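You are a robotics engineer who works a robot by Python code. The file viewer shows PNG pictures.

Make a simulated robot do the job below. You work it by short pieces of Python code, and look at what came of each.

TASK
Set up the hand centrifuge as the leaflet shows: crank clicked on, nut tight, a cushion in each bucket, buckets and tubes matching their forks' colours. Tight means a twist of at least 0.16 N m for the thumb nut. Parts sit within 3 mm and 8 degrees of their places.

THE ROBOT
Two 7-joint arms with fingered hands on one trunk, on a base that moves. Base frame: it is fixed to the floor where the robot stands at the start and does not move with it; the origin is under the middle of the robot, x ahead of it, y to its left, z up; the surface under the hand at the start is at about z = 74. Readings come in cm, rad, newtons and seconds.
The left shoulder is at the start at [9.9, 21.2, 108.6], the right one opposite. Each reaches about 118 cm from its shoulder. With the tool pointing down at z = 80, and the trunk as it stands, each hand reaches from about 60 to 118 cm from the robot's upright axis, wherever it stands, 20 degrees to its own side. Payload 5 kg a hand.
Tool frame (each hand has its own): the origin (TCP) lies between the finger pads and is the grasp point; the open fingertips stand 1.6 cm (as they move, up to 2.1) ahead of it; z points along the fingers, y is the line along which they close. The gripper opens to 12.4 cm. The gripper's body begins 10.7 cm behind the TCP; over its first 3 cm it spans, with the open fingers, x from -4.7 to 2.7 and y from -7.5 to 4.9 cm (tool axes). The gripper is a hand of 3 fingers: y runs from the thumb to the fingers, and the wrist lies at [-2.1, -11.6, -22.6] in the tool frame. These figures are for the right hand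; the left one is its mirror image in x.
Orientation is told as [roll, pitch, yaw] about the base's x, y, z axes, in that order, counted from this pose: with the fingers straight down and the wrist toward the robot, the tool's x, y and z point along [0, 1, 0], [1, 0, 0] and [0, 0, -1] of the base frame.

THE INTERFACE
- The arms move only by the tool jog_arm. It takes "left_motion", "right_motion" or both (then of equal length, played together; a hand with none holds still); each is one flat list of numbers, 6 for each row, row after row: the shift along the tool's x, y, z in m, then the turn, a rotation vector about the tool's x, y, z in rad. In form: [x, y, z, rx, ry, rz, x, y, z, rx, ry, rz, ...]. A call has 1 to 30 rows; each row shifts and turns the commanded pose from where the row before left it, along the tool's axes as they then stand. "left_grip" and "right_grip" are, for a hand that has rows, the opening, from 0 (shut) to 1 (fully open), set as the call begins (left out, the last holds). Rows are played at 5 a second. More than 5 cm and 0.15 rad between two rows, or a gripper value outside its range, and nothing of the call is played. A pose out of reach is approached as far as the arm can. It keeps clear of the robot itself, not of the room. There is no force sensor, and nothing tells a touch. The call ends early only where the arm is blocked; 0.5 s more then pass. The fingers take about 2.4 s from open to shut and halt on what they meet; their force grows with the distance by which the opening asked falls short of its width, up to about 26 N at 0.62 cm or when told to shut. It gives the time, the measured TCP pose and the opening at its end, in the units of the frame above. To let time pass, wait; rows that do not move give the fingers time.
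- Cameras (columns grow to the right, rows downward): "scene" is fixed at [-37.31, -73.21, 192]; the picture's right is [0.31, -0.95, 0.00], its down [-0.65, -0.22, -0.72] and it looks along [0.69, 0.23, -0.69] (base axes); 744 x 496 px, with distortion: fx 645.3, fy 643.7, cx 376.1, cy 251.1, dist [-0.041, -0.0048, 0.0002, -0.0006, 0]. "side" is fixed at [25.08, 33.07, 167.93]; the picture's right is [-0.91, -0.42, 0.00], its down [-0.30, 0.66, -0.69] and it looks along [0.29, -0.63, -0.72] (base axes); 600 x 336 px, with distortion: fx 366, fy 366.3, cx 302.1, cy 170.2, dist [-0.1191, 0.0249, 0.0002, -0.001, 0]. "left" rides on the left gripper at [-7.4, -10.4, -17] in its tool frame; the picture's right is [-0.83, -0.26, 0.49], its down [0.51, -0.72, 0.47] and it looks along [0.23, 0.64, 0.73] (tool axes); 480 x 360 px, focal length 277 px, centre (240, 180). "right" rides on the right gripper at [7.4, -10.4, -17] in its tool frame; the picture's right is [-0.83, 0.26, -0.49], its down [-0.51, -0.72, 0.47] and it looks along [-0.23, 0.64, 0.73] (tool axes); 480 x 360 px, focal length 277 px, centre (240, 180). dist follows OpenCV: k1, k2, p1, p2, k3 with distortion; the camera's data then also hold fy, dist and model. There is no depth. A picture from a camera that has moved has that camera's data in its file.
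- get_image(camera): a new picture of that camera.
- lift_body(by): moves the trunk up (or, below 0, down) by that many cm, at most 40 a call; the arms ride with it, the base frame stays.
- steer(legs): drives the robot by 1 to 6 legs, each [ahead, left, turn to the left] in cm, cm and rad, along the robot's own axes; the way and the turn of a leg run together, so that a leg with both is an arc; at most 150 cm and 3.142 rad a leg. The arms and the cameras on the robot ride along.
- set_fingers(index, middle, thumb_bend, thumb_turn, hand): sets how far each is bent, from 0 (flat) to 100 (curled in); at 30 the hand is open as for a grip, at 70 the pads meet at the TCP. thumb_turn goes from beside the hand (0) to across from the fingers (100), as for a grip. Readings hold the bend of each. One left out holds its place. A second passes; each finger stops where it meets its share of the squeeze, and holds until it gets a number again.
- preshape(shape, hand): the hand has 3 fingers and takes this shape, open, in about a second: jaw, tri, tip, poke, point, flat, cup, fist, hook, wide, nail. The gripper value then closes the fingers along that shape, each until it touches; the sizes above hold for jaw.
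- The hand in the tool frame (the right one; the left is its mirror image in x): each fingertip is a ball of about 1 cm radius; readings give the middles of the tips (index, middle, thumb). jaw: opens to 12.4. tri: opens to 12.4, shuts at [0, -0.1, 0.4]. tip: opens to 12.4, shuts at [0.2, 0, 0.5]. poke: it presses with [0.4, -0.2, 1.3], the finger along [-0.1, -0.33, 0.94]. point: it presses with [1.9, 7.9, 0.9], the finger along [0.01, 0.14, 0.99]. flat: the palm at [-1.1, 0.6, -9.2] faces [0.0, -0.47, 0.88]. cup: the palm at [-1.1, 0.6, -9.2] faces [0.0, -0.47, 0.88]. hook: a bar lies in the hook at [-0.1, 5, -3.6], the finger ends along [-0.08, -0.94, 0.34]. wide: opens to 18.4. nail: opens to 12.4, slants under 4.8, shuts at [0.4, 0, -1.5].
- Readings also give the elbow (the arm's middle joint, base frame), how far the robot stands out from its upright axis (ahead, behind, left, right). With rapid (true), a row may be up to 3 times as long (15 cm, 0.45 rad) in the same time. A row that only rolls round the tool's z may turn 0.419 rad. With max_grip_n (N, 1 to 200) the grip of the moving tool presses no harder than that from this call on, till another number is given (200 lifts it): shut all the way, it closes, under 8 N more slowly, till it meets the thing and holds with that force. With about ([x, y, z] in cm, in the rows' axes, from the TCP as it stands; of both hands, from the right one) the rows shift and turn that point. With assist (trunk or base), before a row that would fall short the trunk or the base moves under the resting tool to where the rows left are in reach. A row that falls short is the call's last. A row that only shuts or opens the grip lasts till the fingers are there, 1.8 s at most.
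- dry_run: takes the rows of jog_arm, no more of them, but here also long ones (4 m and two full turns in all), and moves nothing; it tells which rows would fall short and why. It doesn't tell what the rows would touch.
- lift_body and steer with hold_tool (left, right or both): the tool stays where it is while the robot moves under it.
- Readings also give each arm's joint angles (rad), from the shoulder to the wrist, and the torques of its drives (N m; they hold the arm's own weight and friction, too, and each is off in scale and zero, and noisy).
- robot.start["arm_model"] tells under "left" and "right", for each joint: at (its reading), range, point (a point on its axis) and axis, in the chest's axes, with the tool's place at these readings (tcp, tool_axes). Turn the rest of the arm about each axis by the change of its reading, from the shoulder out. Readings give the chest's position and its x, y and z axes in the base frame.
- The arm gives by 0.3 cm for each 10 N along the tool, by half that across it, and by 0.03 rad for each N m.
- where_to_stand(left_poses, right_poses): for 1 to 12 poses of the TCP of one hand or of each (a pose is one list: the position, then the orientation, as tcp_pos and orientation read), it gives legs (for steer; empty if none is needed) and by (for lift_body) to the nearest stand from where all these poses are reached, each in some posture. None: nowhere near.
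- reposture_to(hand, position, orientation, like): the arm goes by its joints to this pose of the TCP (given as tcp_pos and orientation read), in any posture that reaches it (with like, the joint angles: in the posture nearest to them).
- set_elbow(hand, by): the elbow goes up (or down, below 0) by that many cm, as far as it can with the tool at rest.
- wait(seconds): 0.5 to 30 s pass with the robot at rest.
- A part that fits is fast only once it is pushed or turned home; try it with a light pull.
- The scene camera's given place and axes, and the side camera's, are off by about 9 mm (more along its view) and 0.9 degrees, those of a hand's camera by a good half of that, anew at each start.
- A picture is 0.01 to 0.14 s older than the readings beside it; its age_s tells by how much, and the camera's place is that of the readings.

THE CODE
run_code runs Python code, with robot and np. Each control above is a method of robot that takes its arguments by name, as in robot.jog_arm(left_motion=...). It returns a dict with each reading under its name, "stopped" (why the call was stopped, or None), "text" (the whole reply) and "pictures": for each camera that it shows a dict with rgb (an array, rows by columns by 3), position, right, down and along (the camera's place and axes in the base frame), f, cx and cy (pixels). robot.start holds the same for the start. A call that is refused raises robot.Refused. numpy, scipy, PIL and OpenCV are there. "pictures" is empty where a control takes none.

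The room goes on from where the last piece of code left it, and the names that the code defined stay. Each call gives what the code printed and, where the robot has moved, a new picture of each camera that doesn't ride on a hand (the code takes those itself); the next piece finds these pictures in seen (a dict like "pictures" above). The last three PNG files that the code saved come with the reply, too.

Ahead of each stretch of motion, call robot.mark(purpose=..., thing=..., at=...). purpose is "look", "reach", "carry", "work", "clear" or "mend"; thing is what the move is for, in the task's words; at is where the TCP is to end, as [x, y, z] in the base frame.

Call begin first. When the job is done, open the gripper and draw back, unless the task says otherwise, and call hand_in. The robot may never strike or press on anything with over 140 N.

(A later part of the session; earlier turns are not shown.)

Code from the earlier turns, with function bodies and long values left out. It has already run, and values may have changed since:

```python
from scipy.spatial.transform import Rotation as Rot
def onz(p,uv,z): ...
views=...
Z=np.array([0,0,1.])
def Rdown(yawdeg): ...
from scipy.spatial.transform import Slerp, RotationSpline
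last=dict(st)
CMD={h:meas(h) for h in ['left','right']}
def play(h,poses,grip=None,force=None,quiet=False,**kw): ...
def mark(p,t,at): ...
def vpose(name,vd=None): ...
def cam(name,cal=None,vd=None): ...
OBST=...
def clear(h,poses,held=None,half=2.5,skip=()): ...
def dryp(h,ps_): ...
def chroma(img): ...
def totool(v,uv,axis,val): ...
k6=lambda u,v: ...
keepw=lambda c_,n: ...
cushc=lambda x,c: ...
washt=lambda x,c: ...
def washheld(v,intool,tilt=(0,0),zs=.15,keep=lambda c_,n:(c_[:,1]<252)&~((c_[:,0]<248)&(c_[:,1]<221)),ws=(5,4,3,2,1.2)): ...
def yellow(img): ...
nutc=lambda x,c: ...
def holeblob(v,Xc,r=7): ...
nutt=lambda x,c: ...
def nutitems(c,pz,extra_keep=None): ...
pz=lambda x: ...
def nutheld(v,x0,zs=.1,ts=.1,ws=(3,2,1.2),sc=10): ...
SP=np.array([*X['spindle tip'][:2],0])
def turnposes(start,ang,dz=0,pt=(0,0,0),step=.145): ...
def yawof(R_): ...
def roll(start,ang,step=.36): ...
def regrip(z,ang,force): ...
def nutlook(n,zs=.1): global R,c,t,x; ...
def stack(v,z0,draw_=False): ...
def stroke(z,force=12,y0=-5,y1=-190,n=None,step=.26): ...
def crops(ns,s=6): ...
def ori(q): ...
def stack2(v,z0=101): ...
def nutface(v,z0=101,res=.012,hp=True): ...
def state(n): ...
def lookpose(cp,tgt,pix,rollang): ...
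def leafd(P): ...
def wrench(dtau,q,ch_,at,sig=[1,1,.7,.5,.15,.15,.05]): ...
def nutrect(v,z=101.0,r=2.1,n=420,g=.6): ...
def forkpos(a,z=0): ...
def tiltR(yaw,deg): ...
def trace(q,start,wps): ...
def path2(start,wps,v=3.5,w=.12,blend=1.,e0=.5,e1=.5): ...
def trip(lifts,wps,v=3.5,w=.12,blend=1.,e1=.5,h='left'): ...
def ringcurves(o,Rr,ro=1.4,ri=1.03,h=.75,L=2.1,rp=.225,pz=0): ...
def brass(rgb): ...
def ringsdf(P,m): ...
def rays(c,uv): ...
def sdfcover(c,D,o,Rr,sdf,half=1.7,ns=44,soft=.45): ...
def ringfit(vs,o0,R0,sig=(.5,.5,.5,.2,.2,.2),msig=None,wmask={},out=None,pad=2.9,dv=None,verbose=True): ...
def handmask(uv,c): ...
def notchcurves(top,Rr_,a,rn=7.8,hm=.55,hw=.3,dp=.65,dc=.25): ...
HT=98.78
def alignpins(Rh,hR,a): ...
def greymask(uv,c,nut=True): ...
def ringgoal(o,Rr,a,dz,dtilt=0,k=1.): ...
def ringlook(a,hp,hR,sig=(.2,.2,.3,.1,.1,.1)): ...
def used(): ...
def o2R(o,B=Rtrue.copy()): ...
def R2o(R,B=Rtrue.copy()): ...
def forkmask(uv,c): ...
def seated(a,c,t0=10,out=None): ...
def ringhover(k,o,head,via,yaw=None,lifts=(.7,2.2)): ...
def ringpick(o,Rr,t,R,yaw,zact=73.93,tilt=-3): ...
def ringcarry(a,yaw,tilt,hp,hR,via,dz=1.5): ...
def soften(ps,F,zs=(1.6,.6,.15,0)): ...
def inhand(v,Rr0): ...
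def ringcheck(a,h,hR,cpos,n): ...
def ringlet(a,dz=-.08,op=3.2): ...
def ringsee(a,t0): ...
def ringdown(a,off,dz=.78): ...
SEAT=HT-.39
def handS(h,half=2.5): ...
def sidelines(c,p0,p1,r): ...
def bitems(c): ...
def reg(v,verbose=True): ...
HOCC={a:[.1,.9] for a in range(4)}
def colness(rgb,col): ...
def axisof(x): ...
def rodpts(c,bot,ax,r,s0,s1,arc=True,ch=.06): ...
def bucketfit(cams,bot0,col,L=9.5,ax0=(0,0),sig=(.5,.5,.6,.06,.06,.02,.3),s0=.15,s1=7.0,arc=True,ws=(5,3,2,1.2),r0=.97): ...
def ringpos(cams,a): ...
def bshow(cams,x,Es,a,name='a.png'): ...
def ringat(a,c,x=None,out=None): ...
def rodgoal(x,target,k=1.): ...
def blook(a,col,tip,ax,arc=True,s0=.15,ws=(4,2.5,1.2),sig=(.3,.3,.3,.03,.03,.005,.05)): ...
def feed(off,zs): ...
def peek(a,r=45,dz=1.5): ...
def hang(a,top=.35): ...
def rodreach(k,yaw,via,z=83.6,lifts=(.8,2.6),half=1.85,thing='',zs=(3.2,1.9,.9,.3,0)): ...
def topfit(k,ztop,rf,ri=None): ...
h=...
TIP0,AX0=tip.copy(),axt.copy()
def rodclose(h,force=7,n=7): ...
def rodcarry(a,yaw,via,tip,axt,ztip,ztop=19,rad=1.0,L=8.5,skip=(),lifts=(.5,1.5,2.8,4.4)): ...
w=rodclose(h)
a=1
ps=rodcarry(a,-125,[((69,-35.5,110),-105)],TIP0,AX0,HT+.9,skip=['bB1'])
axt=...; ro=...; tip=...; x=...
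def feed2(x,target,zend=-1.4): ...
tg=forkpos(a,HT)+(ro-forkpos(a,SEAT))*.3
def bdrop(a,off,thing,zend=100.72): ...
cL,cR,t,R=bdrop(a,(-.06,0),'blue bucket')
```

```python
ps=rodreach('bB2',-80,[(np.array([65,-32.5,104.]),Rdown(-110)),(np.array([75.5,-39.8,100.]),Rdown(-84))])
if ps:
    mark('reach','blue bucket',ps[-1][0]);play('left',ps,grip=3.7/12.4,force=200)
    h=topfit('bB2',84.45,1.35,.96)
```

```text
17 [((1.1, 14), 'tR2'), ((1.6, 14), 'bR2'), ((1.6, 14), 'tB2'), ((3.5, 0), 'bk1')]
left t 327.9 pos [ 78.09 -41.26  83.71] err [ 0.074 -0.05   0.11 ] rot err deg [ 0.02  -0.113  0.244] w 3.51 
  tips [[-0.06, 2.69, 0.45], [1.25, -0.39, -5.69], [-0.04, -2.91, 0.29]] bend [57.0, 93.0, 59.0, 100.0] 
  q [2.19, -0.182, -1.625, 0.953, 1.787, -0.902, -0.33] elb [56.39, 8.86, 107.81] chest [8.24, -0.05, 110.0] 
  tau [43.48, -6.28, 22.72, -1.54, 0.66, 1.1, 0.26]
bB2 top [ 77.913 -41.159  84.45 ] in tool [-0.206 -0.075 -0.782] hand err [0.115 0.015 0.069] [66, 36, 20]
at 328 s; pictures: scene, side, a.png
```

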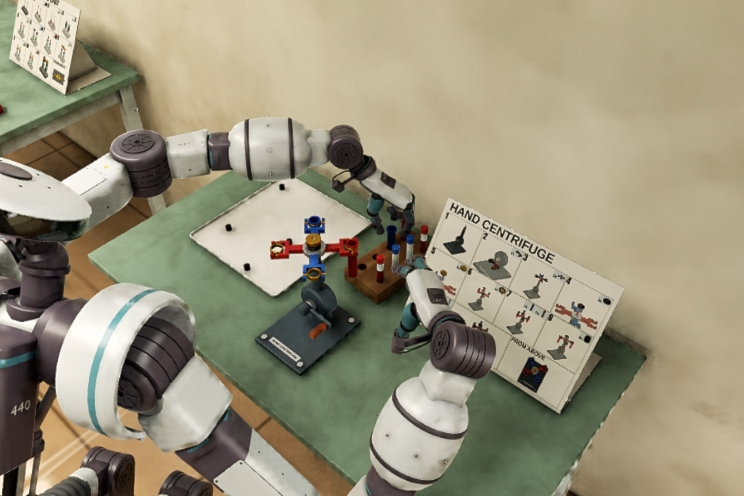

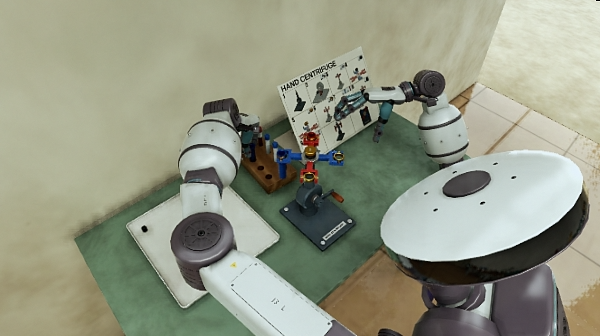

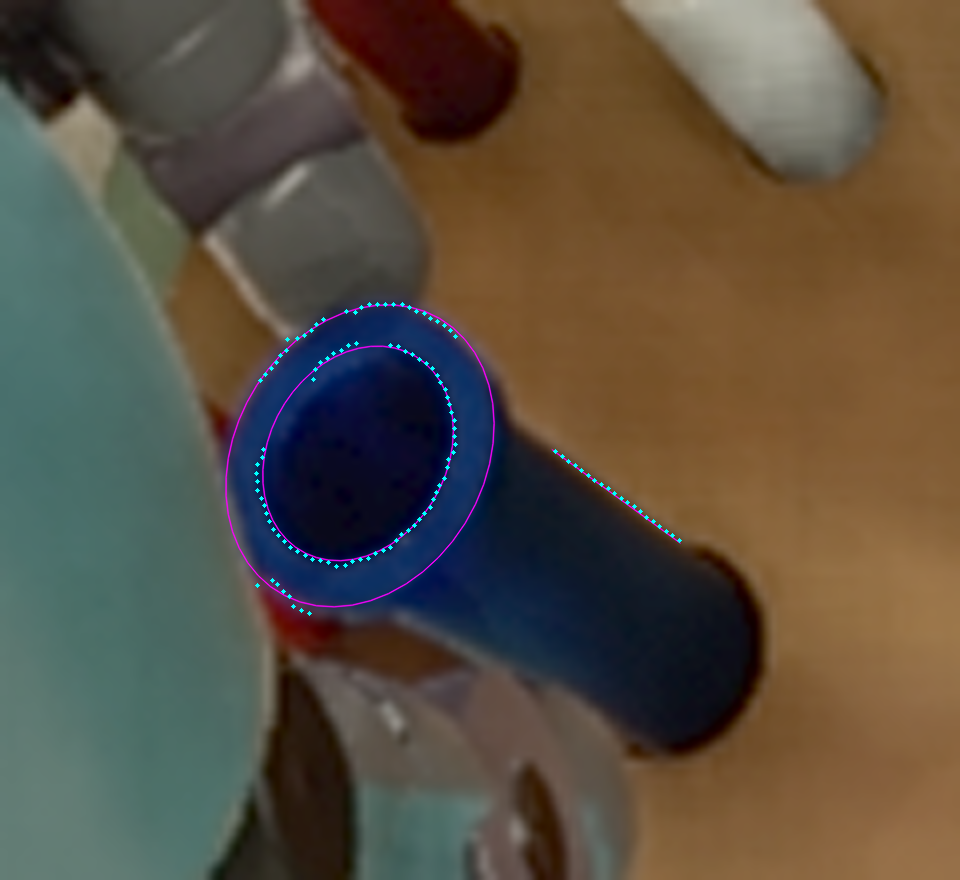

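```python
TIP0=np.array([-.15,-.46,8.47]);AX0=(AX0+axt)/np.linalg.norm(AX0+axt)
w=rodclose(h,force=6);a=3
ps=rodcarry(a,-80,[((70,-40,110.5),-80),((51,-37.5,111.2),None)],TIP0,AX0,HT+.9,skip=['bB2'])
if ps and 1<w<1.9:
    mark('carry','blue bucket',ps[-1][0]-Z*7.5);play('left',ps);HOCC[a]=[10,.9];OBST.pop('bB2')
    x,cL,cR,tip,axt=blook(a,'B',TIP0,AX0);ro=ringat(a,cL,x,'b.png');print('off ring',x[:3]-ro)
```

```text
left t 329.8 pos [ 78.13 -41.26  83.67] err [0.19 0.01 0.07] rot err deg [ 0.04  -0.226  0.244] w 1.59 
  tips [[-0.19, 1.67, 0.52], [1.24, -0.38, -6.61], [0.06, -2.0, 0.4]] bend [64.0, 98.0, 65.0, 100.0] 
  q [2.19, -0.182, -1.625, 0.956, 1.785, -0.901, -0.328] elb [56.39, 8.86, 107.81] chest [8.25, -0.06, 110.0] 
  tau [43.0, -5.12, 23.25, -2.22, 1.09, 1.03, 0.03]
24 [((2.7, 12), ('held', 'bk0')), ((2.7, 15), ('held', 'arm3')), ((2.7, 15), ('held', 'pr31')), ((2.8, 15), ('held', 'bar3'))]
left t 335.0 pos [ 45.28 -34.58 108.08] err [-0.061  0.016  0.018] rot err deg [-0.012  0.184  0.35 ] w 1.65 
  tips [[-0.19, 1.67, 0.52], [1.27, -0.36, -7.09], [0.01, -1.92, 0.33]] bend [64.0, 100.0, 64.0, 100.0] 
  q [2.683, 0.093, -1.515, 1.895, 1.723, -0.887, 0.543] elb [52.25, 21.96, 131.04] chest [8.31, 0.04, 109.83] 
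  tau [30.06, 1.19, 23.33, -9.14, 0.04, 1.04, -0.08]
B168 rotor [ 52.426 -31.626  98.793] tilt deg [ 0.05  -0.017] yaw -68.85352873504458 sd [0.044 0.024 0.077] [0.116 0.125 0.114] n [np.int64(39)] rest [0.15] res 0.1228826462137554
RB168 rotor [ 52.257 -31.791  98.761] tilt deg [ 0.219 -0.035] yaw -68.66387520943563 sd [0.072 0.069 0.027] [0.051 0.044 0.033] n [np.int64(75)] rest [-0.223] res 0.22095038671459527
bottom [ 45.087 -34.616  99.647] lean deg [-0.038  0.526] r 1.016 L 9.39 sd [0.009 0.01  0.01 ] [0.109 0.117] n [np.int64(58), np.int64(91)] res 0.19
tip off nominal [-0.098 -0.052  0.867] tip in tool [-0.165 -0.484  8.418] hand err [-0.073  0.05   0.034]
ring off (radial,tang) [-0.019  0.135  0.   ] tilt 1.0
off ring [-0.165  0.067  1.257]
at 335 s; pictures: scene, side, a.png, b.png
```

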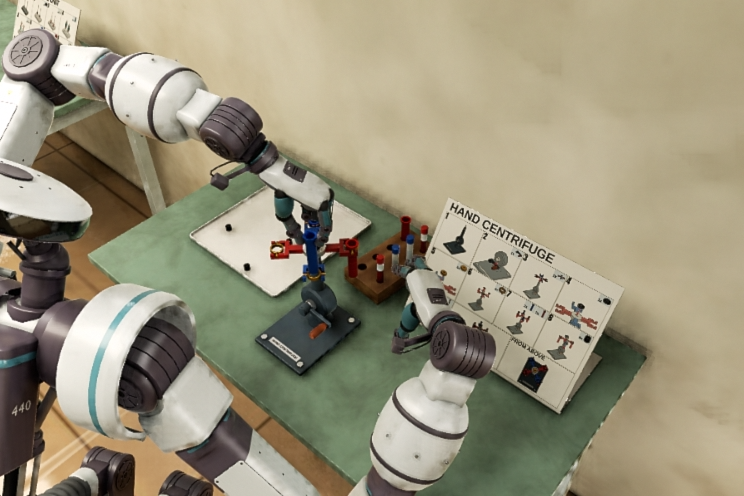

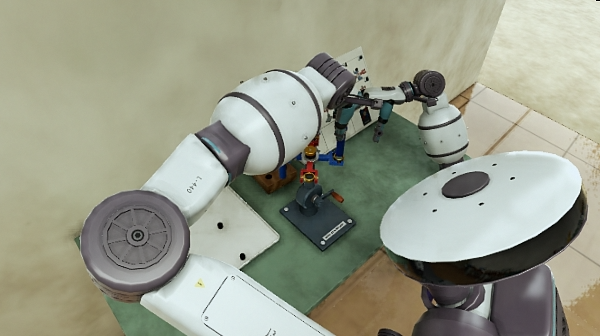

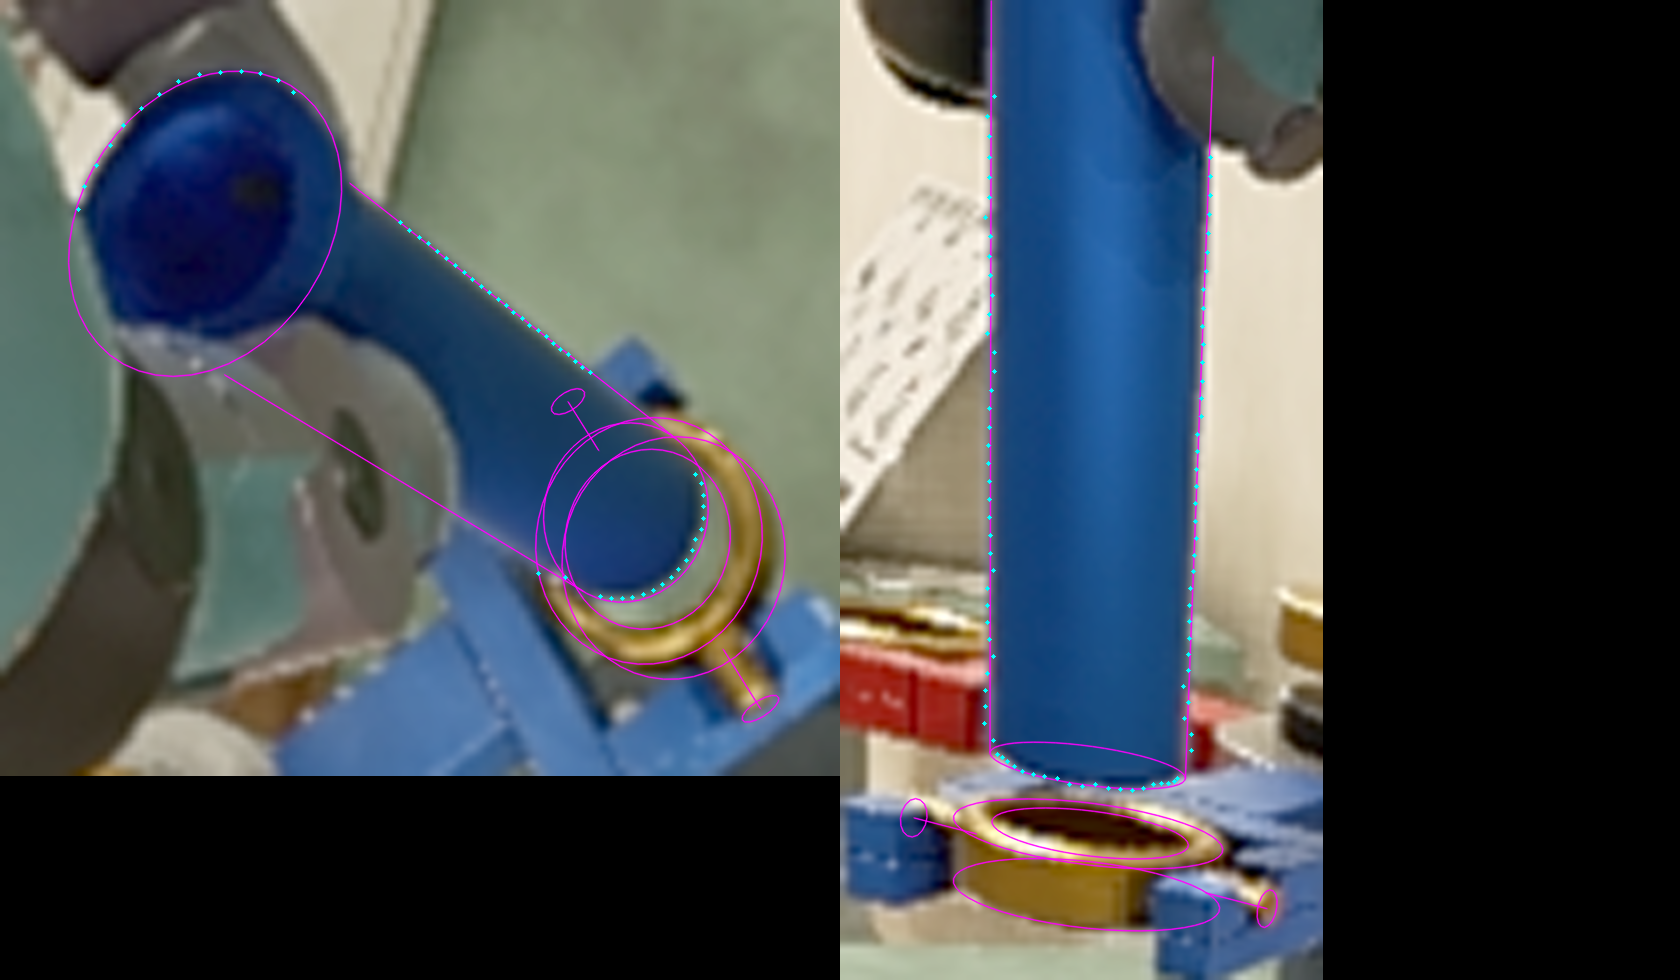

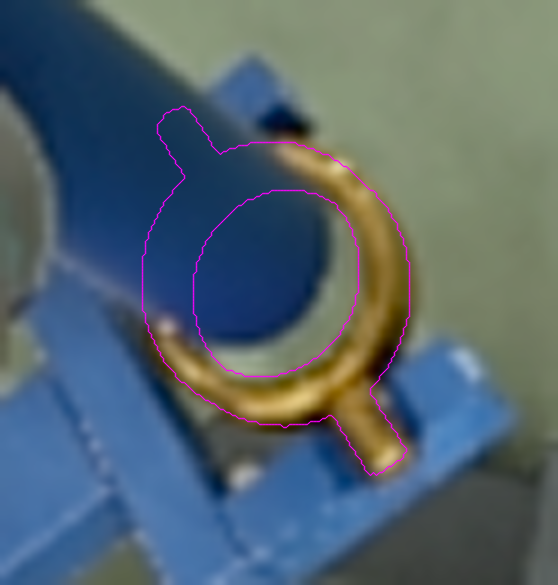

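```python
tg=forkpos(a,HT)+(ro-forkpos(a,SEAT))*.65
feed2(x,tg);HOCC[a]=[10,10]
cL,cR,t,R=peek(a);print('tip',t+R@tip-forkpos(a,HT))
```

```text
left t 336.9 pos [ 45.56 -34.72 105.85] err [ 0.072 -0.021  0.055] rot err deg [ 0.097 -0.149  0.31 ] w 1.65 
  tips [[-0.19, 1.67, 0.52], [1.27, -0.36, -7.09], [0.01, -1.92, 0.33]] bend [64.0, 100.0, 64.0, 100.0] 
  q [2.67, 0.082, -1.546, 1.906, 1.689, -0.869, 0.557] elb [52.86, 21.3, 130.51] chest [8.31, 0.06, 109.86] 
  tau [30.6, 3.12, 22.81, -8.54, -0.24, 1.34, 0.03]
B170 rotor [ 52.49  -31.693  98.685] tilt deg [ 0.007 -0.006] yaw -68.92233460922981 sd [0.079 0.028 0.115] [0.115 0.113 0.108] n [np.int64(27)] rest [0.129] res 0.06680249278325526
RB170 rotor [ 52.32  -31.766  98.75 ] tilt deg [ 0.213 -0.021] yaw -68.65907460636382 sd [0.071 0.067 0.027] [0.043 0.041 0.03 ] n [np.int64(71)] rest [-0.213] res 0.19627703986986136
tip [ 0.189 -0.039 -1.293]
at 337 s; pictures: scene, side, a.png
```

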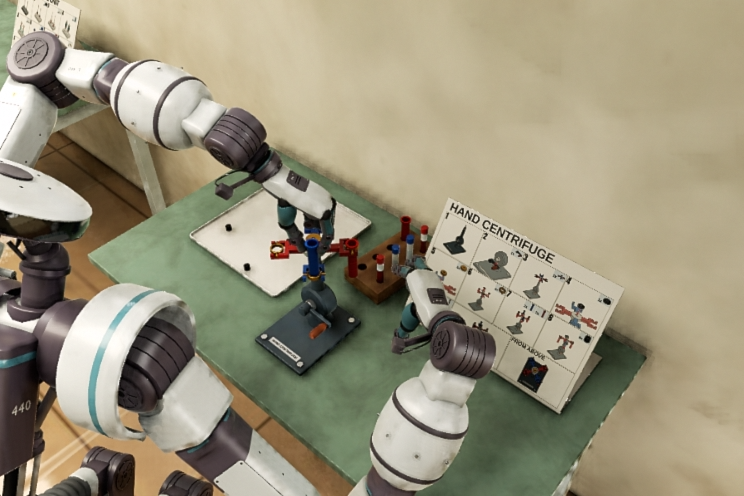

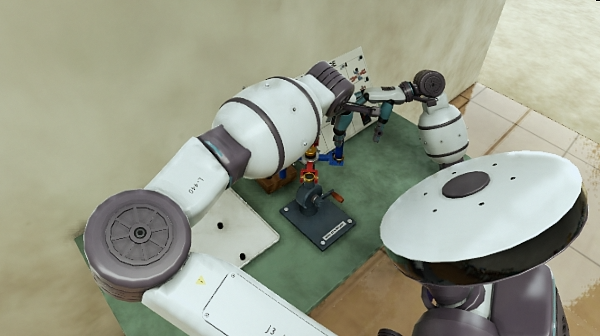

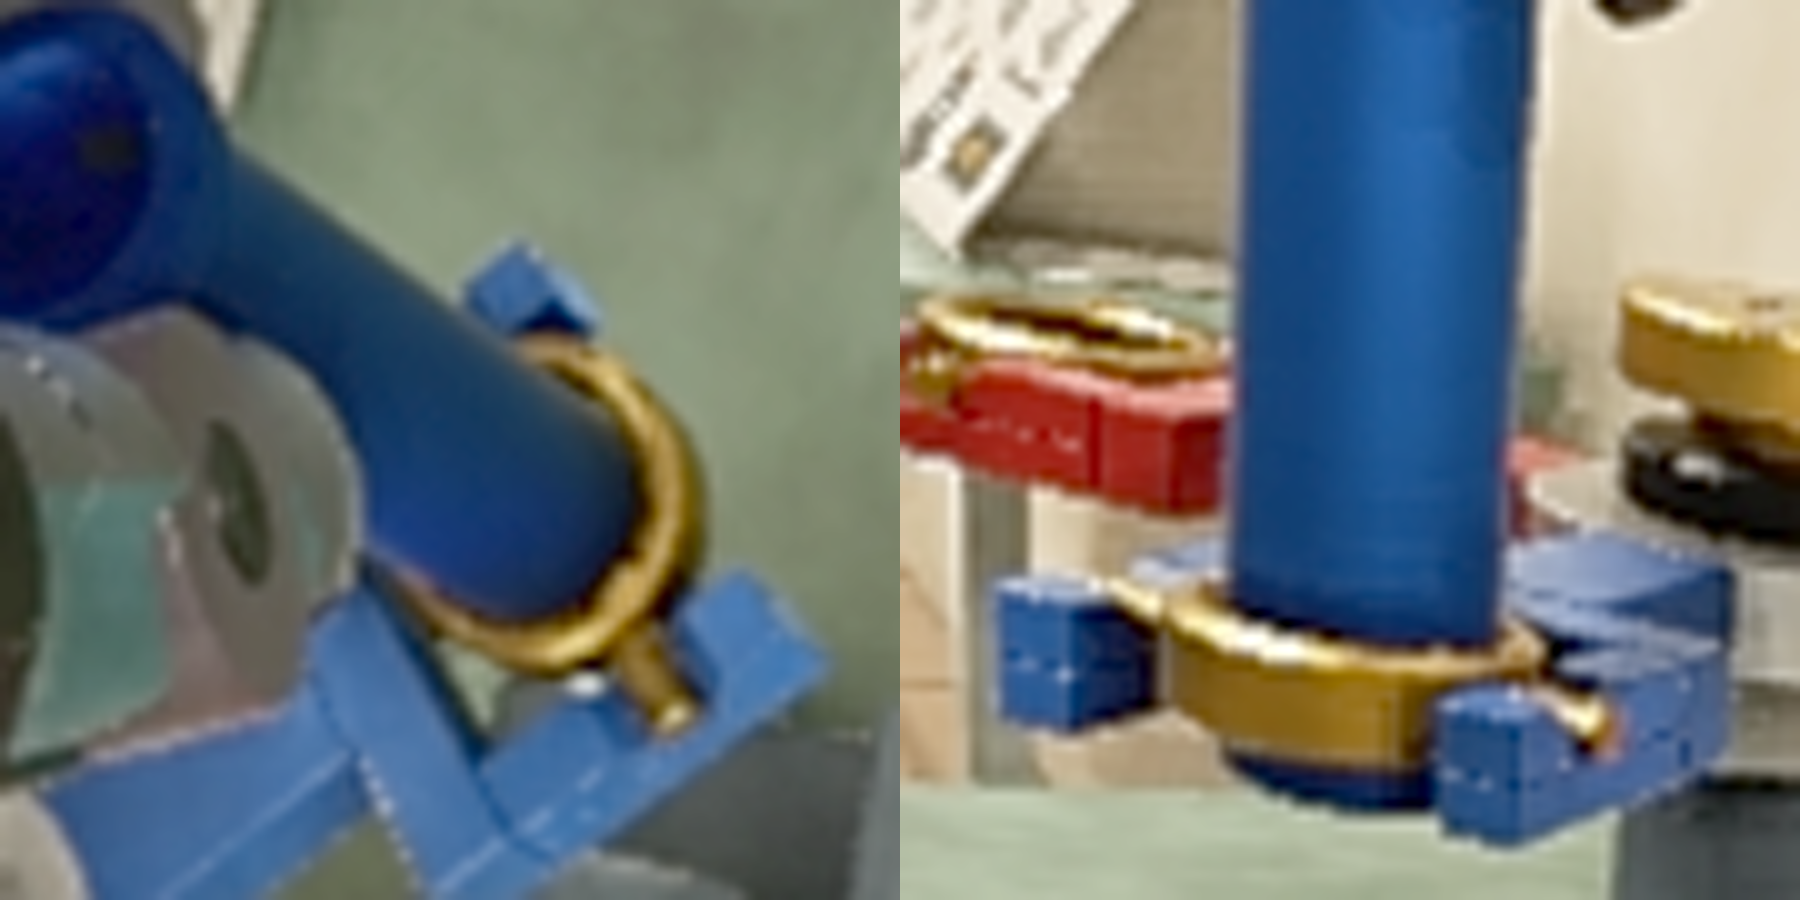

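```python
cL,cR,t,R=bdrop(a,(.1,0),'blue bucket',100.68)
```

```text
left t 338.6 pos [ 45.61 -34.68 100.75] err [0.222 0.019 0.098] rot err deg [ 0.117 -0.261  0.486] w 1.65 
  tips [[-0.19, 1.67, 0.52], [1.27, -0.36, -7.09], [0.01, -1.92, 0.33]] bend [64.0, 100.0, 64.0, 100.0] 
  q [2.639, 0.072, -1.614, 1.948, 1.59, -0.812, 0.623] elb [53.59, 21.16, 128.82] chest [8.39, 0.03, 109.6] 
  tau [30.53, 1.47, 23.7, -8.75, -0.06, 1.1, 0.22]
left t 340.4 pos [ 45.59 -34.69 100.79] err [0.202 0.009 0.138] rot err deg [-0.129 -0.189  0.253] w 3.74 
  tips [[-0.13, 2.91, 0.43], [1.27, -0.49, -5.73], [-0.02, -3.02, 0.29]] bend [57.0, 93.0, 58.0, 100.0] 
  q [2.639, 0.072, -1.614, 1.948, 1.59, -0.812, 0.623] elb [53.59, 21.16, 128.82] chest [8.38, 0.03, 109.6] 
  tau [29.35, 1.8, 23.64, -7.52, 0.04, 1.13, 0.18]
B172 rotor [ 52.386 -31.634  98.848] tilt deg [ 0.006 -0.005] yaw -68.8211827029515 sd [0.054 0.024 0.057] [0.114 0.099 0.102] n [np.int64(41)] rest [-0.321] res 0.12557768740568465
RB172 rotor [ 52.188 -31.954  98.779] tilt deg [0.473 0.001] yaw -68.66493699220109 sd [0.089 0.087 0.032] [0.038 0.149 0.034] n [np.int64(69)] rest [-0.314] res 0.3808274616779083
at 340 s; pictures: scene, side, a.png
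```

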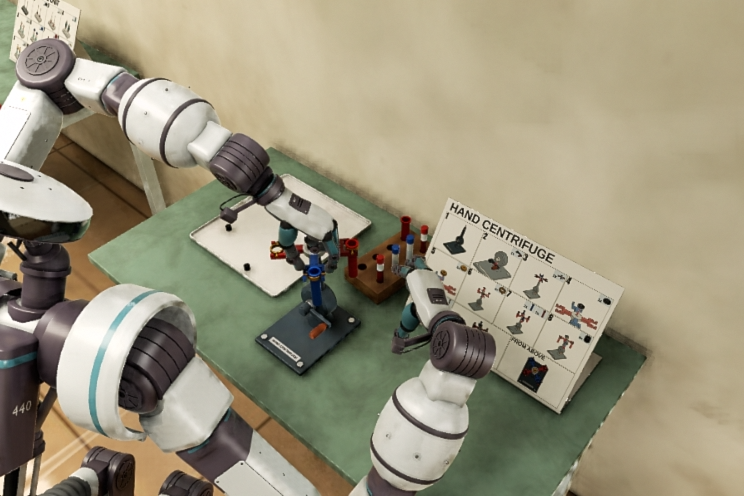

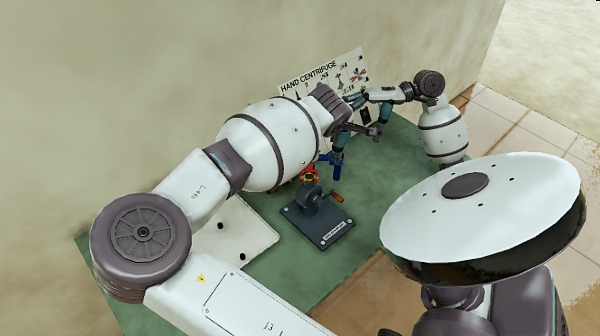

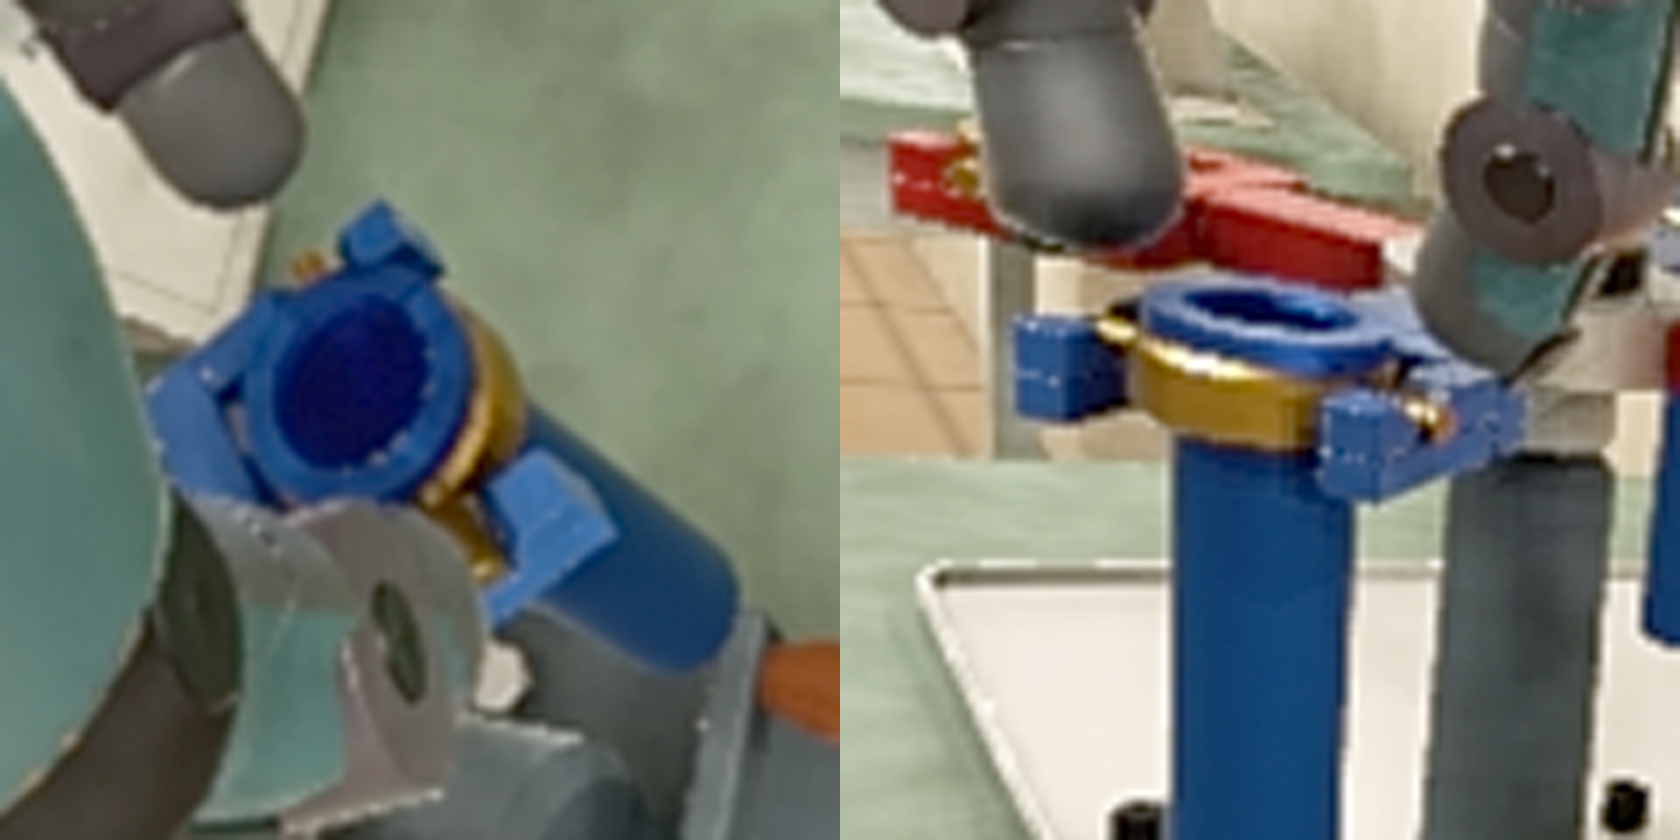

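```python
vv=[k for k in views if k.startswith('G13')];print(vv)
for k in vv:
    if abs(views[k][2][0][0]-85.2)<.3 and abs(views[k][2][0][2]-76.8)<.3: vk=k;break
c=cam(vk);W0=onz(c,(365/2,88/2),74.2);W1=onz(c,(958/2,297/2),74.2);print(vk,W0,W1)
wn=np.cross(Z,W1-W0);wn/=np.linalg.norm(wn);wn*=np.sign(wn@(SP-W0))
def walld(poses,half=1.85):
    S=handS('left',half);return min((((S[:,:3]@R_.T+p_-W0)@wn)-S[:,3]).min() for p_,R_ in poses)
ps=rodreach('bR2',-64,[(np.array([50,-36.5,105.3]),Rdown(-78)),(np.array([62,-39,105.5]),Rdown(-72)),(np.array([79.5,-42.8,100.]),Rdown(-65))],lifts=(.9,2.8))
print('wall',walld(ps))
if ps and walld(ps)>2:
    mark('reach','red bucket',ps[-1][0]);play('left',ps,grip=3.7/12.4,force=200)
    h=topfit('bR2',84.45,1.35,.96)
```

```text
['G130', 'G132', 'G134', 'G136', 'G137', 'G138']
G134 [113.827   8.129  74.2  ] [ 95.981 -33.449  74.2  ]
22 [((2.4, 1), 'nut'), ((3.0, 1), 'stud'), ((3.0, 19), 'tR2'), ((3.6, 0), 'bk3')]
wall 2.254065485776297
left t 345.2 pos [ 82.56 -43.64  83.67] err [ 0.134 -0.036  0.07 ] rot err deg [-0.154 -0.075  0.058] w 3.73 
  tips [[-0.13, 2.91, 0.43], [1.27, -0.49, -5.73], [-0.02, -3.02, 0.29]] bend [57.0, 93.0, 58.0, 100.0] 
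  q [2.192, -0.278, -1.641, 0.792, 1.653, -0.869, -0.063] elb [54.93, 4.88, 108.56] chest [8.3, -0.02, 109.97] 
  tau [43.73, -6.13, 20.47, -2.83, 0.48, 1.17, 0.3]
bR2 top [ 82.264 -43.586  84.45 ] in tool [-0.147 -0.137 -0.799] hand err [ 0.031 -0.043  0.051] [76, 35, 20]
at 345 s; pictures: scene, side, a.png
```

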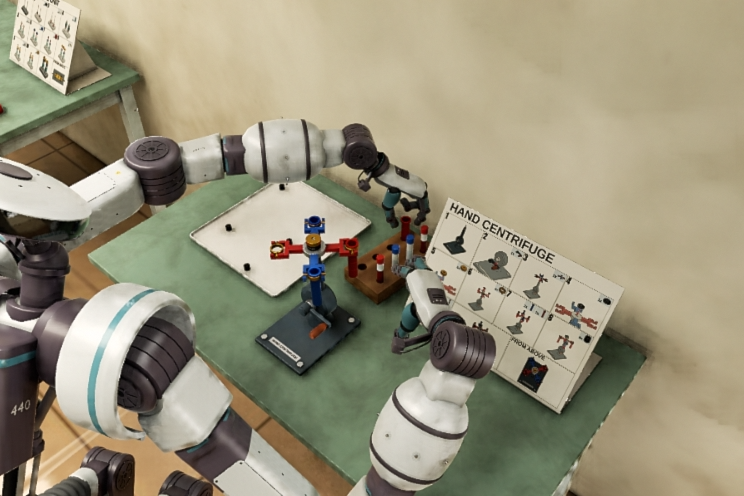

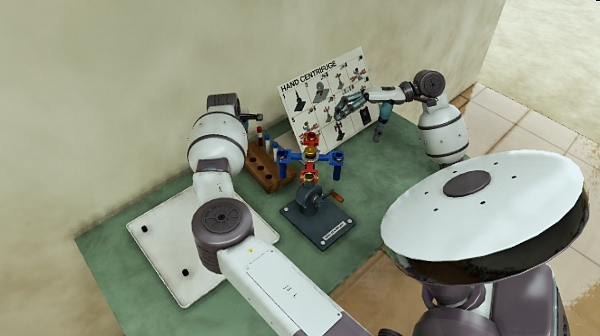

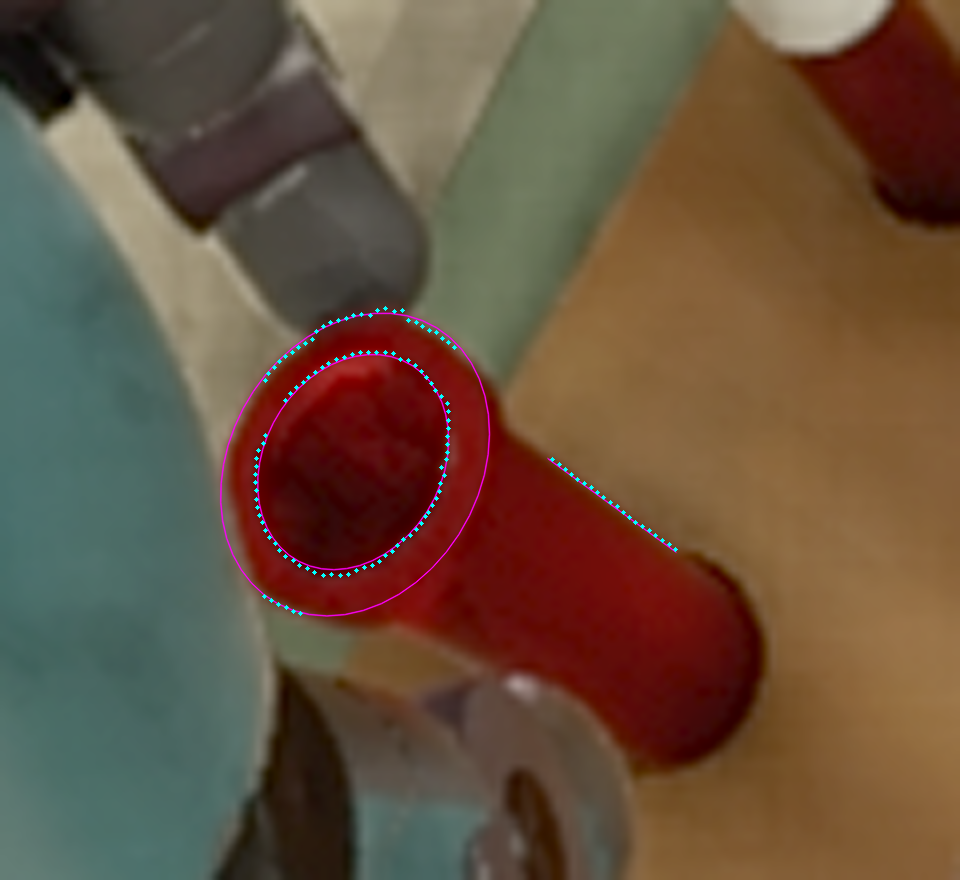

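```python
w=rodclose(h,force=6);a=2
ps=rodcarry(a,-50,[((75,-38.5,110.3),-60),((56,-25,111.2),None)],TIP0,AX0,HT+.9,skip=['bR2'])
if ps and 1<w<1.9:
    mark('carry','red bucket',ps[-1][0]-Z*7.5);play('left',ps);HOCC[a]=[10,.9];OBST.pop('bR2')
    x,cL,cR,tip,axt=blook(a,'R',TIP0,AX0);ro=ringat(a,cL,x,'b.png');print('off ring',x[:3]-ro)
```

```text
left t 347.8 pos [ 82.55 -43.63  83.62] err [ 0.155 -0.029  0.02 ] rot err deg [-0.206 -0.101  0.058] w 1.81 
  tips [[-0.23, 1.55, 0.48], [1.19, -0.37, -7.15], [0.0, -1.97, 0.3]] bend [65.0, 100.0, 63.0, 100.0] 
  q [2.194, -0.272, -1.642, 0.799, 1.651, -0.867, -0.059] elb [54.97, 4.86, 108.23] chest [8.3, -0.01, 109.97] 
  tau [41.98, -6.16, 20.44, -2.45, 0.53, 1.02, 0.18]
26 [((2.6, 17), ('held', 'pr2-1')), ((2.7, 13), ('held', 'bk1')), ((2.8, 17), ('held', 'bar2')), ((2.9, 17), ('held', 'arm2'))]
left t 353.5 pos [ 49.75 -24.42 107.94] err [ 0.007 -0.018 -0.122] rot err deg [-0.08  -0.051 -0.134] w 1.78 
  tips [[-0.23, 1.55, 0.48], [1.19, -0.37, -7.15], [0.0, -1.97, 0.3]] bend [65.0, 100.0, 63.0, 100.0] 
  q [2.651, 0.262, -1.464, 2.091, 1.447, -1.178, 1.101] elb [52.27, 30.18, 129.52] chest [8.28, 0.01, 109.8] 
  tau [29.13, -2.35, 22.01, -9.62, -0.65, 0.51, 0.19]
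B175 rotor [ 52.406 -31.592  98.807] tilt deg [-0.009 -0.072] yaw -68.7314190576385 sd [0.02  0.018 0.038] [0.125 0.096 0.073] n [np.int64(167)] rest [-0.08] res 0.16914563124980708
RB175 rotor [ 52.197 -31.891  98.791] tilt deg [ 0.207 -0.014] yaw -68.65679776561632 sd [0.069 0.063 0.024] [0.038 0.039 0.03 ] n [np.int64(90)] rest [-0.136] res 0.1974726897123601
bottom [ 49.593 -24.436  99.553] lean deg [-0.583  0.325] r 0.999 L 9.3 sd [0.009 0.01  0.012] [0.127 0.121] n [np.int64(49), np.int64(90)] res 0.19
tip off nominal [0.001 0.017 0.773] tip in tool [-0.156 -0.548  8.348] hand err [ 0.035  0.083 -0.109]
ring off (radial,tang) [-0.121  0.075  0.   ] tilt 2.4
off ring [0.026 0.156 1.163]
at 353 s; pictures: scene, side, a.png, b.png
```

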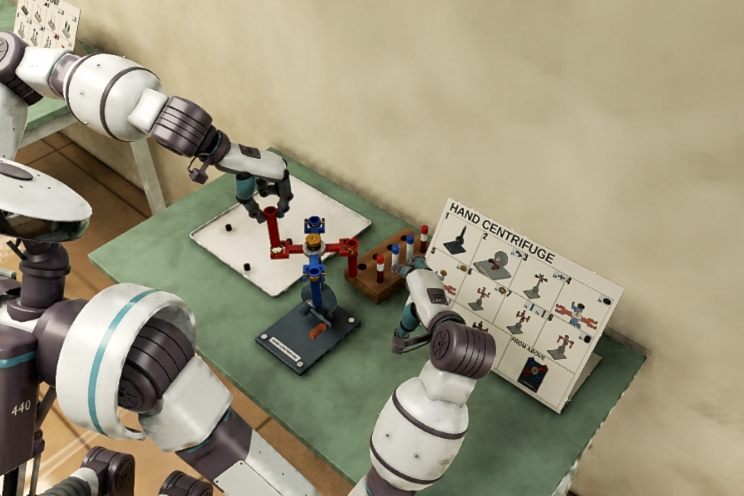

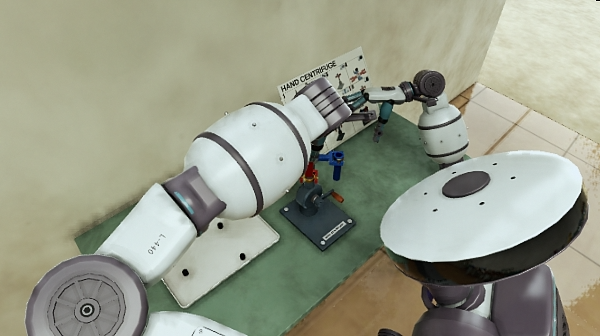

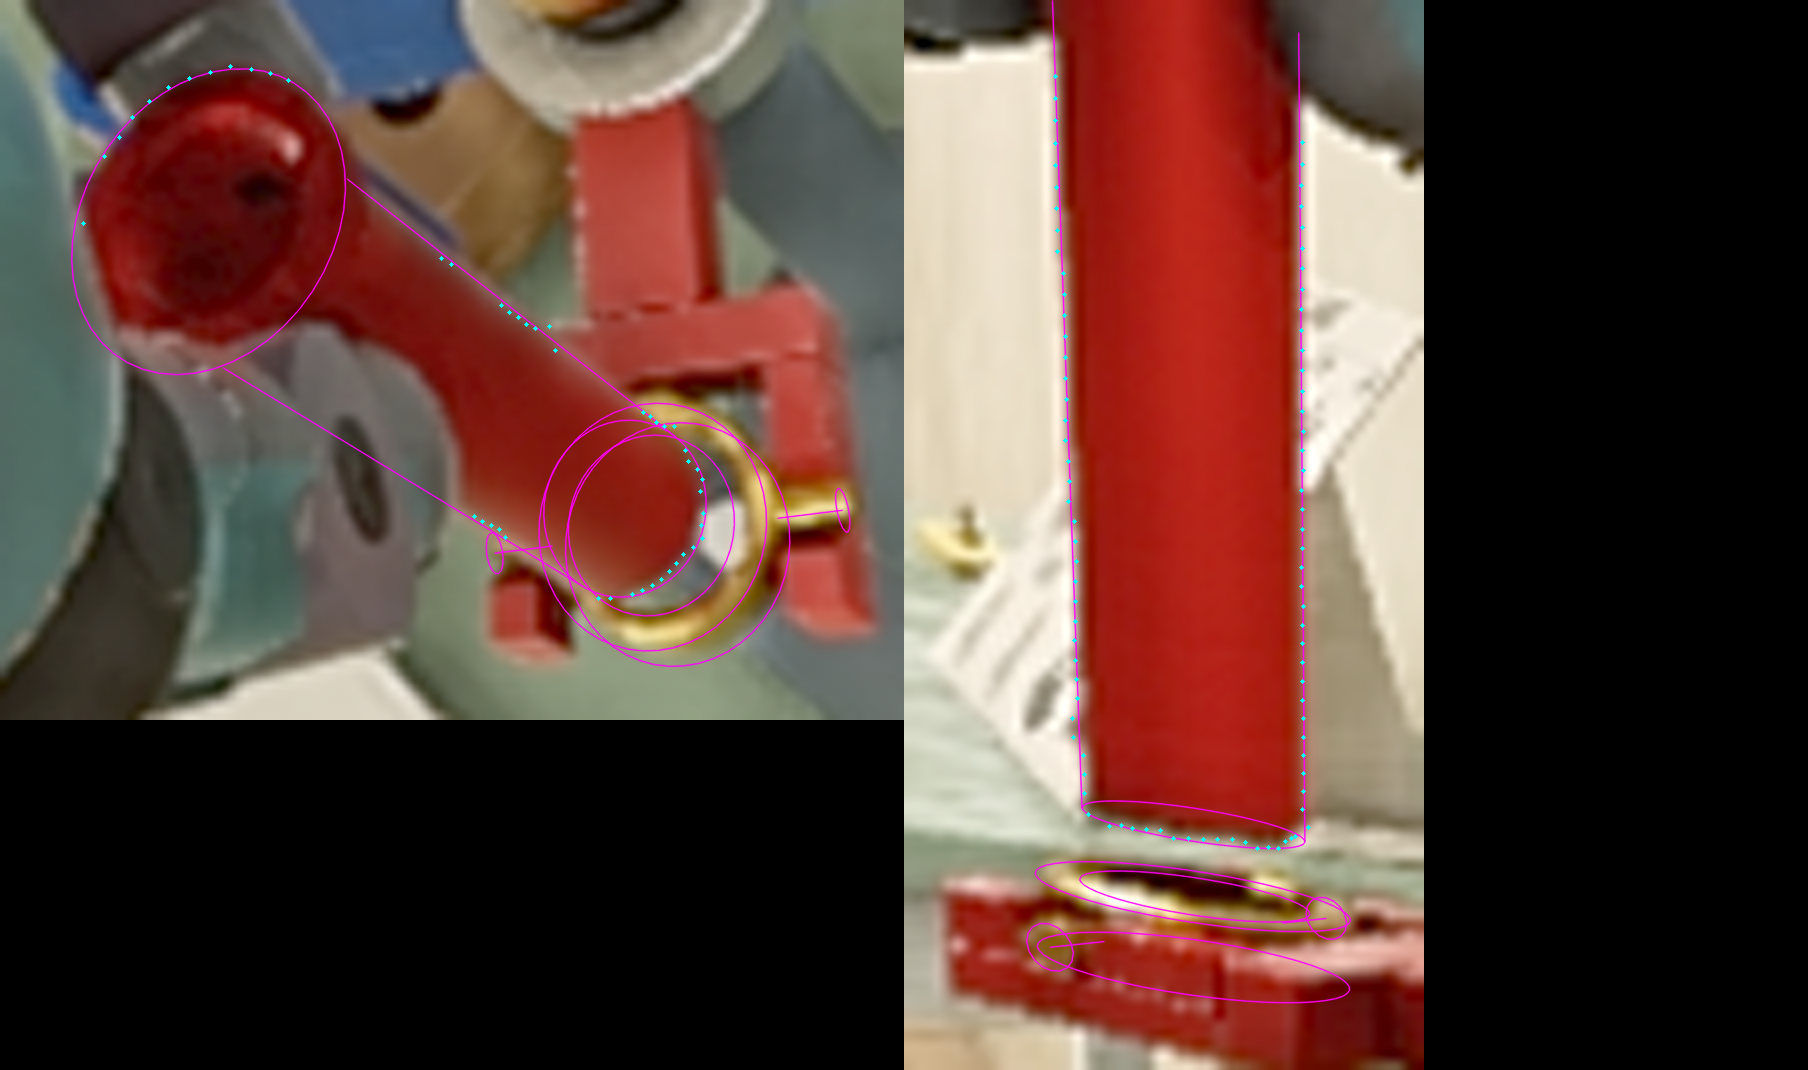

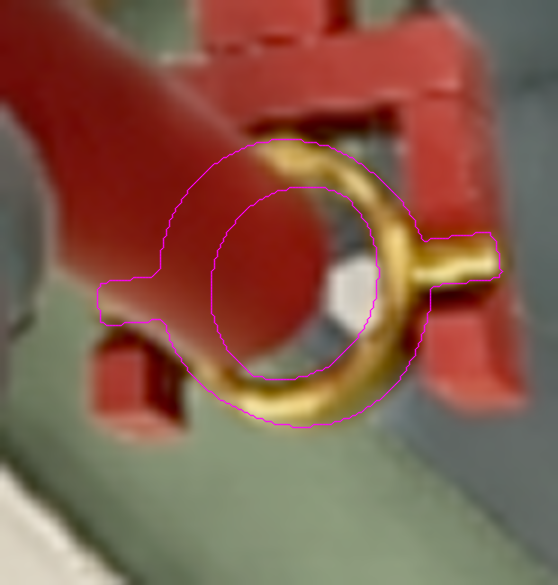

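```python
tg=forkpos(a,HT)+(ro-forkpos(a,SEAT))*.55
feed2(x,tg);HOCC[a]=[10,10]
cL,cR,t,R=peek(a);print('tip',t+R@tip-forkpos(a,HT))
```

```text
left t 355.5 pos [ 49.75 -24.59 105.89] err [-0.064 -0.047  0.003] rot err deg [-0.052 -0.34   0.152] w 1.78 
  tips [[-0.23, 1.55, 0.48], [1.19, -0.37, -7.15], [0.0, -1.97, 0.3]] bend [65.0, 100.0, 63.0, 100.0] 
  q [2.625, 0.253, -1.487, 2.103, 1.412, -1.175, 1.127] elb [52.82, 29.74, 128.62] chest [8.26, -0.01, 109.8] 
  tau [29.44, -1.21, 24.76, -7.77, -0.55, 0.83, 0.19]
B177 rotor [ 52.437 -31.676  98.827] tilt deg [-0.014 -0.066] yaw -68.73397835199307 sd [0.023 0.021 0.043] [0.126 0.101 0.083] n [np.int64(147)] rest [-0.086] res 0.19173010697390613
RB177 rotor [ 52.291 -31.788  98.759] tilt deg [0.213 0.009] yaw -68.65469121995638 sd [0.079 0.07  0.027] [0.039 0.042 0.029] n [np.int64(75)] rest [-0.05] res 0.22206626297010554
tip [-0.081 -0.078 -1.343]
at 355 s; pictures: scene, side, a.png
```

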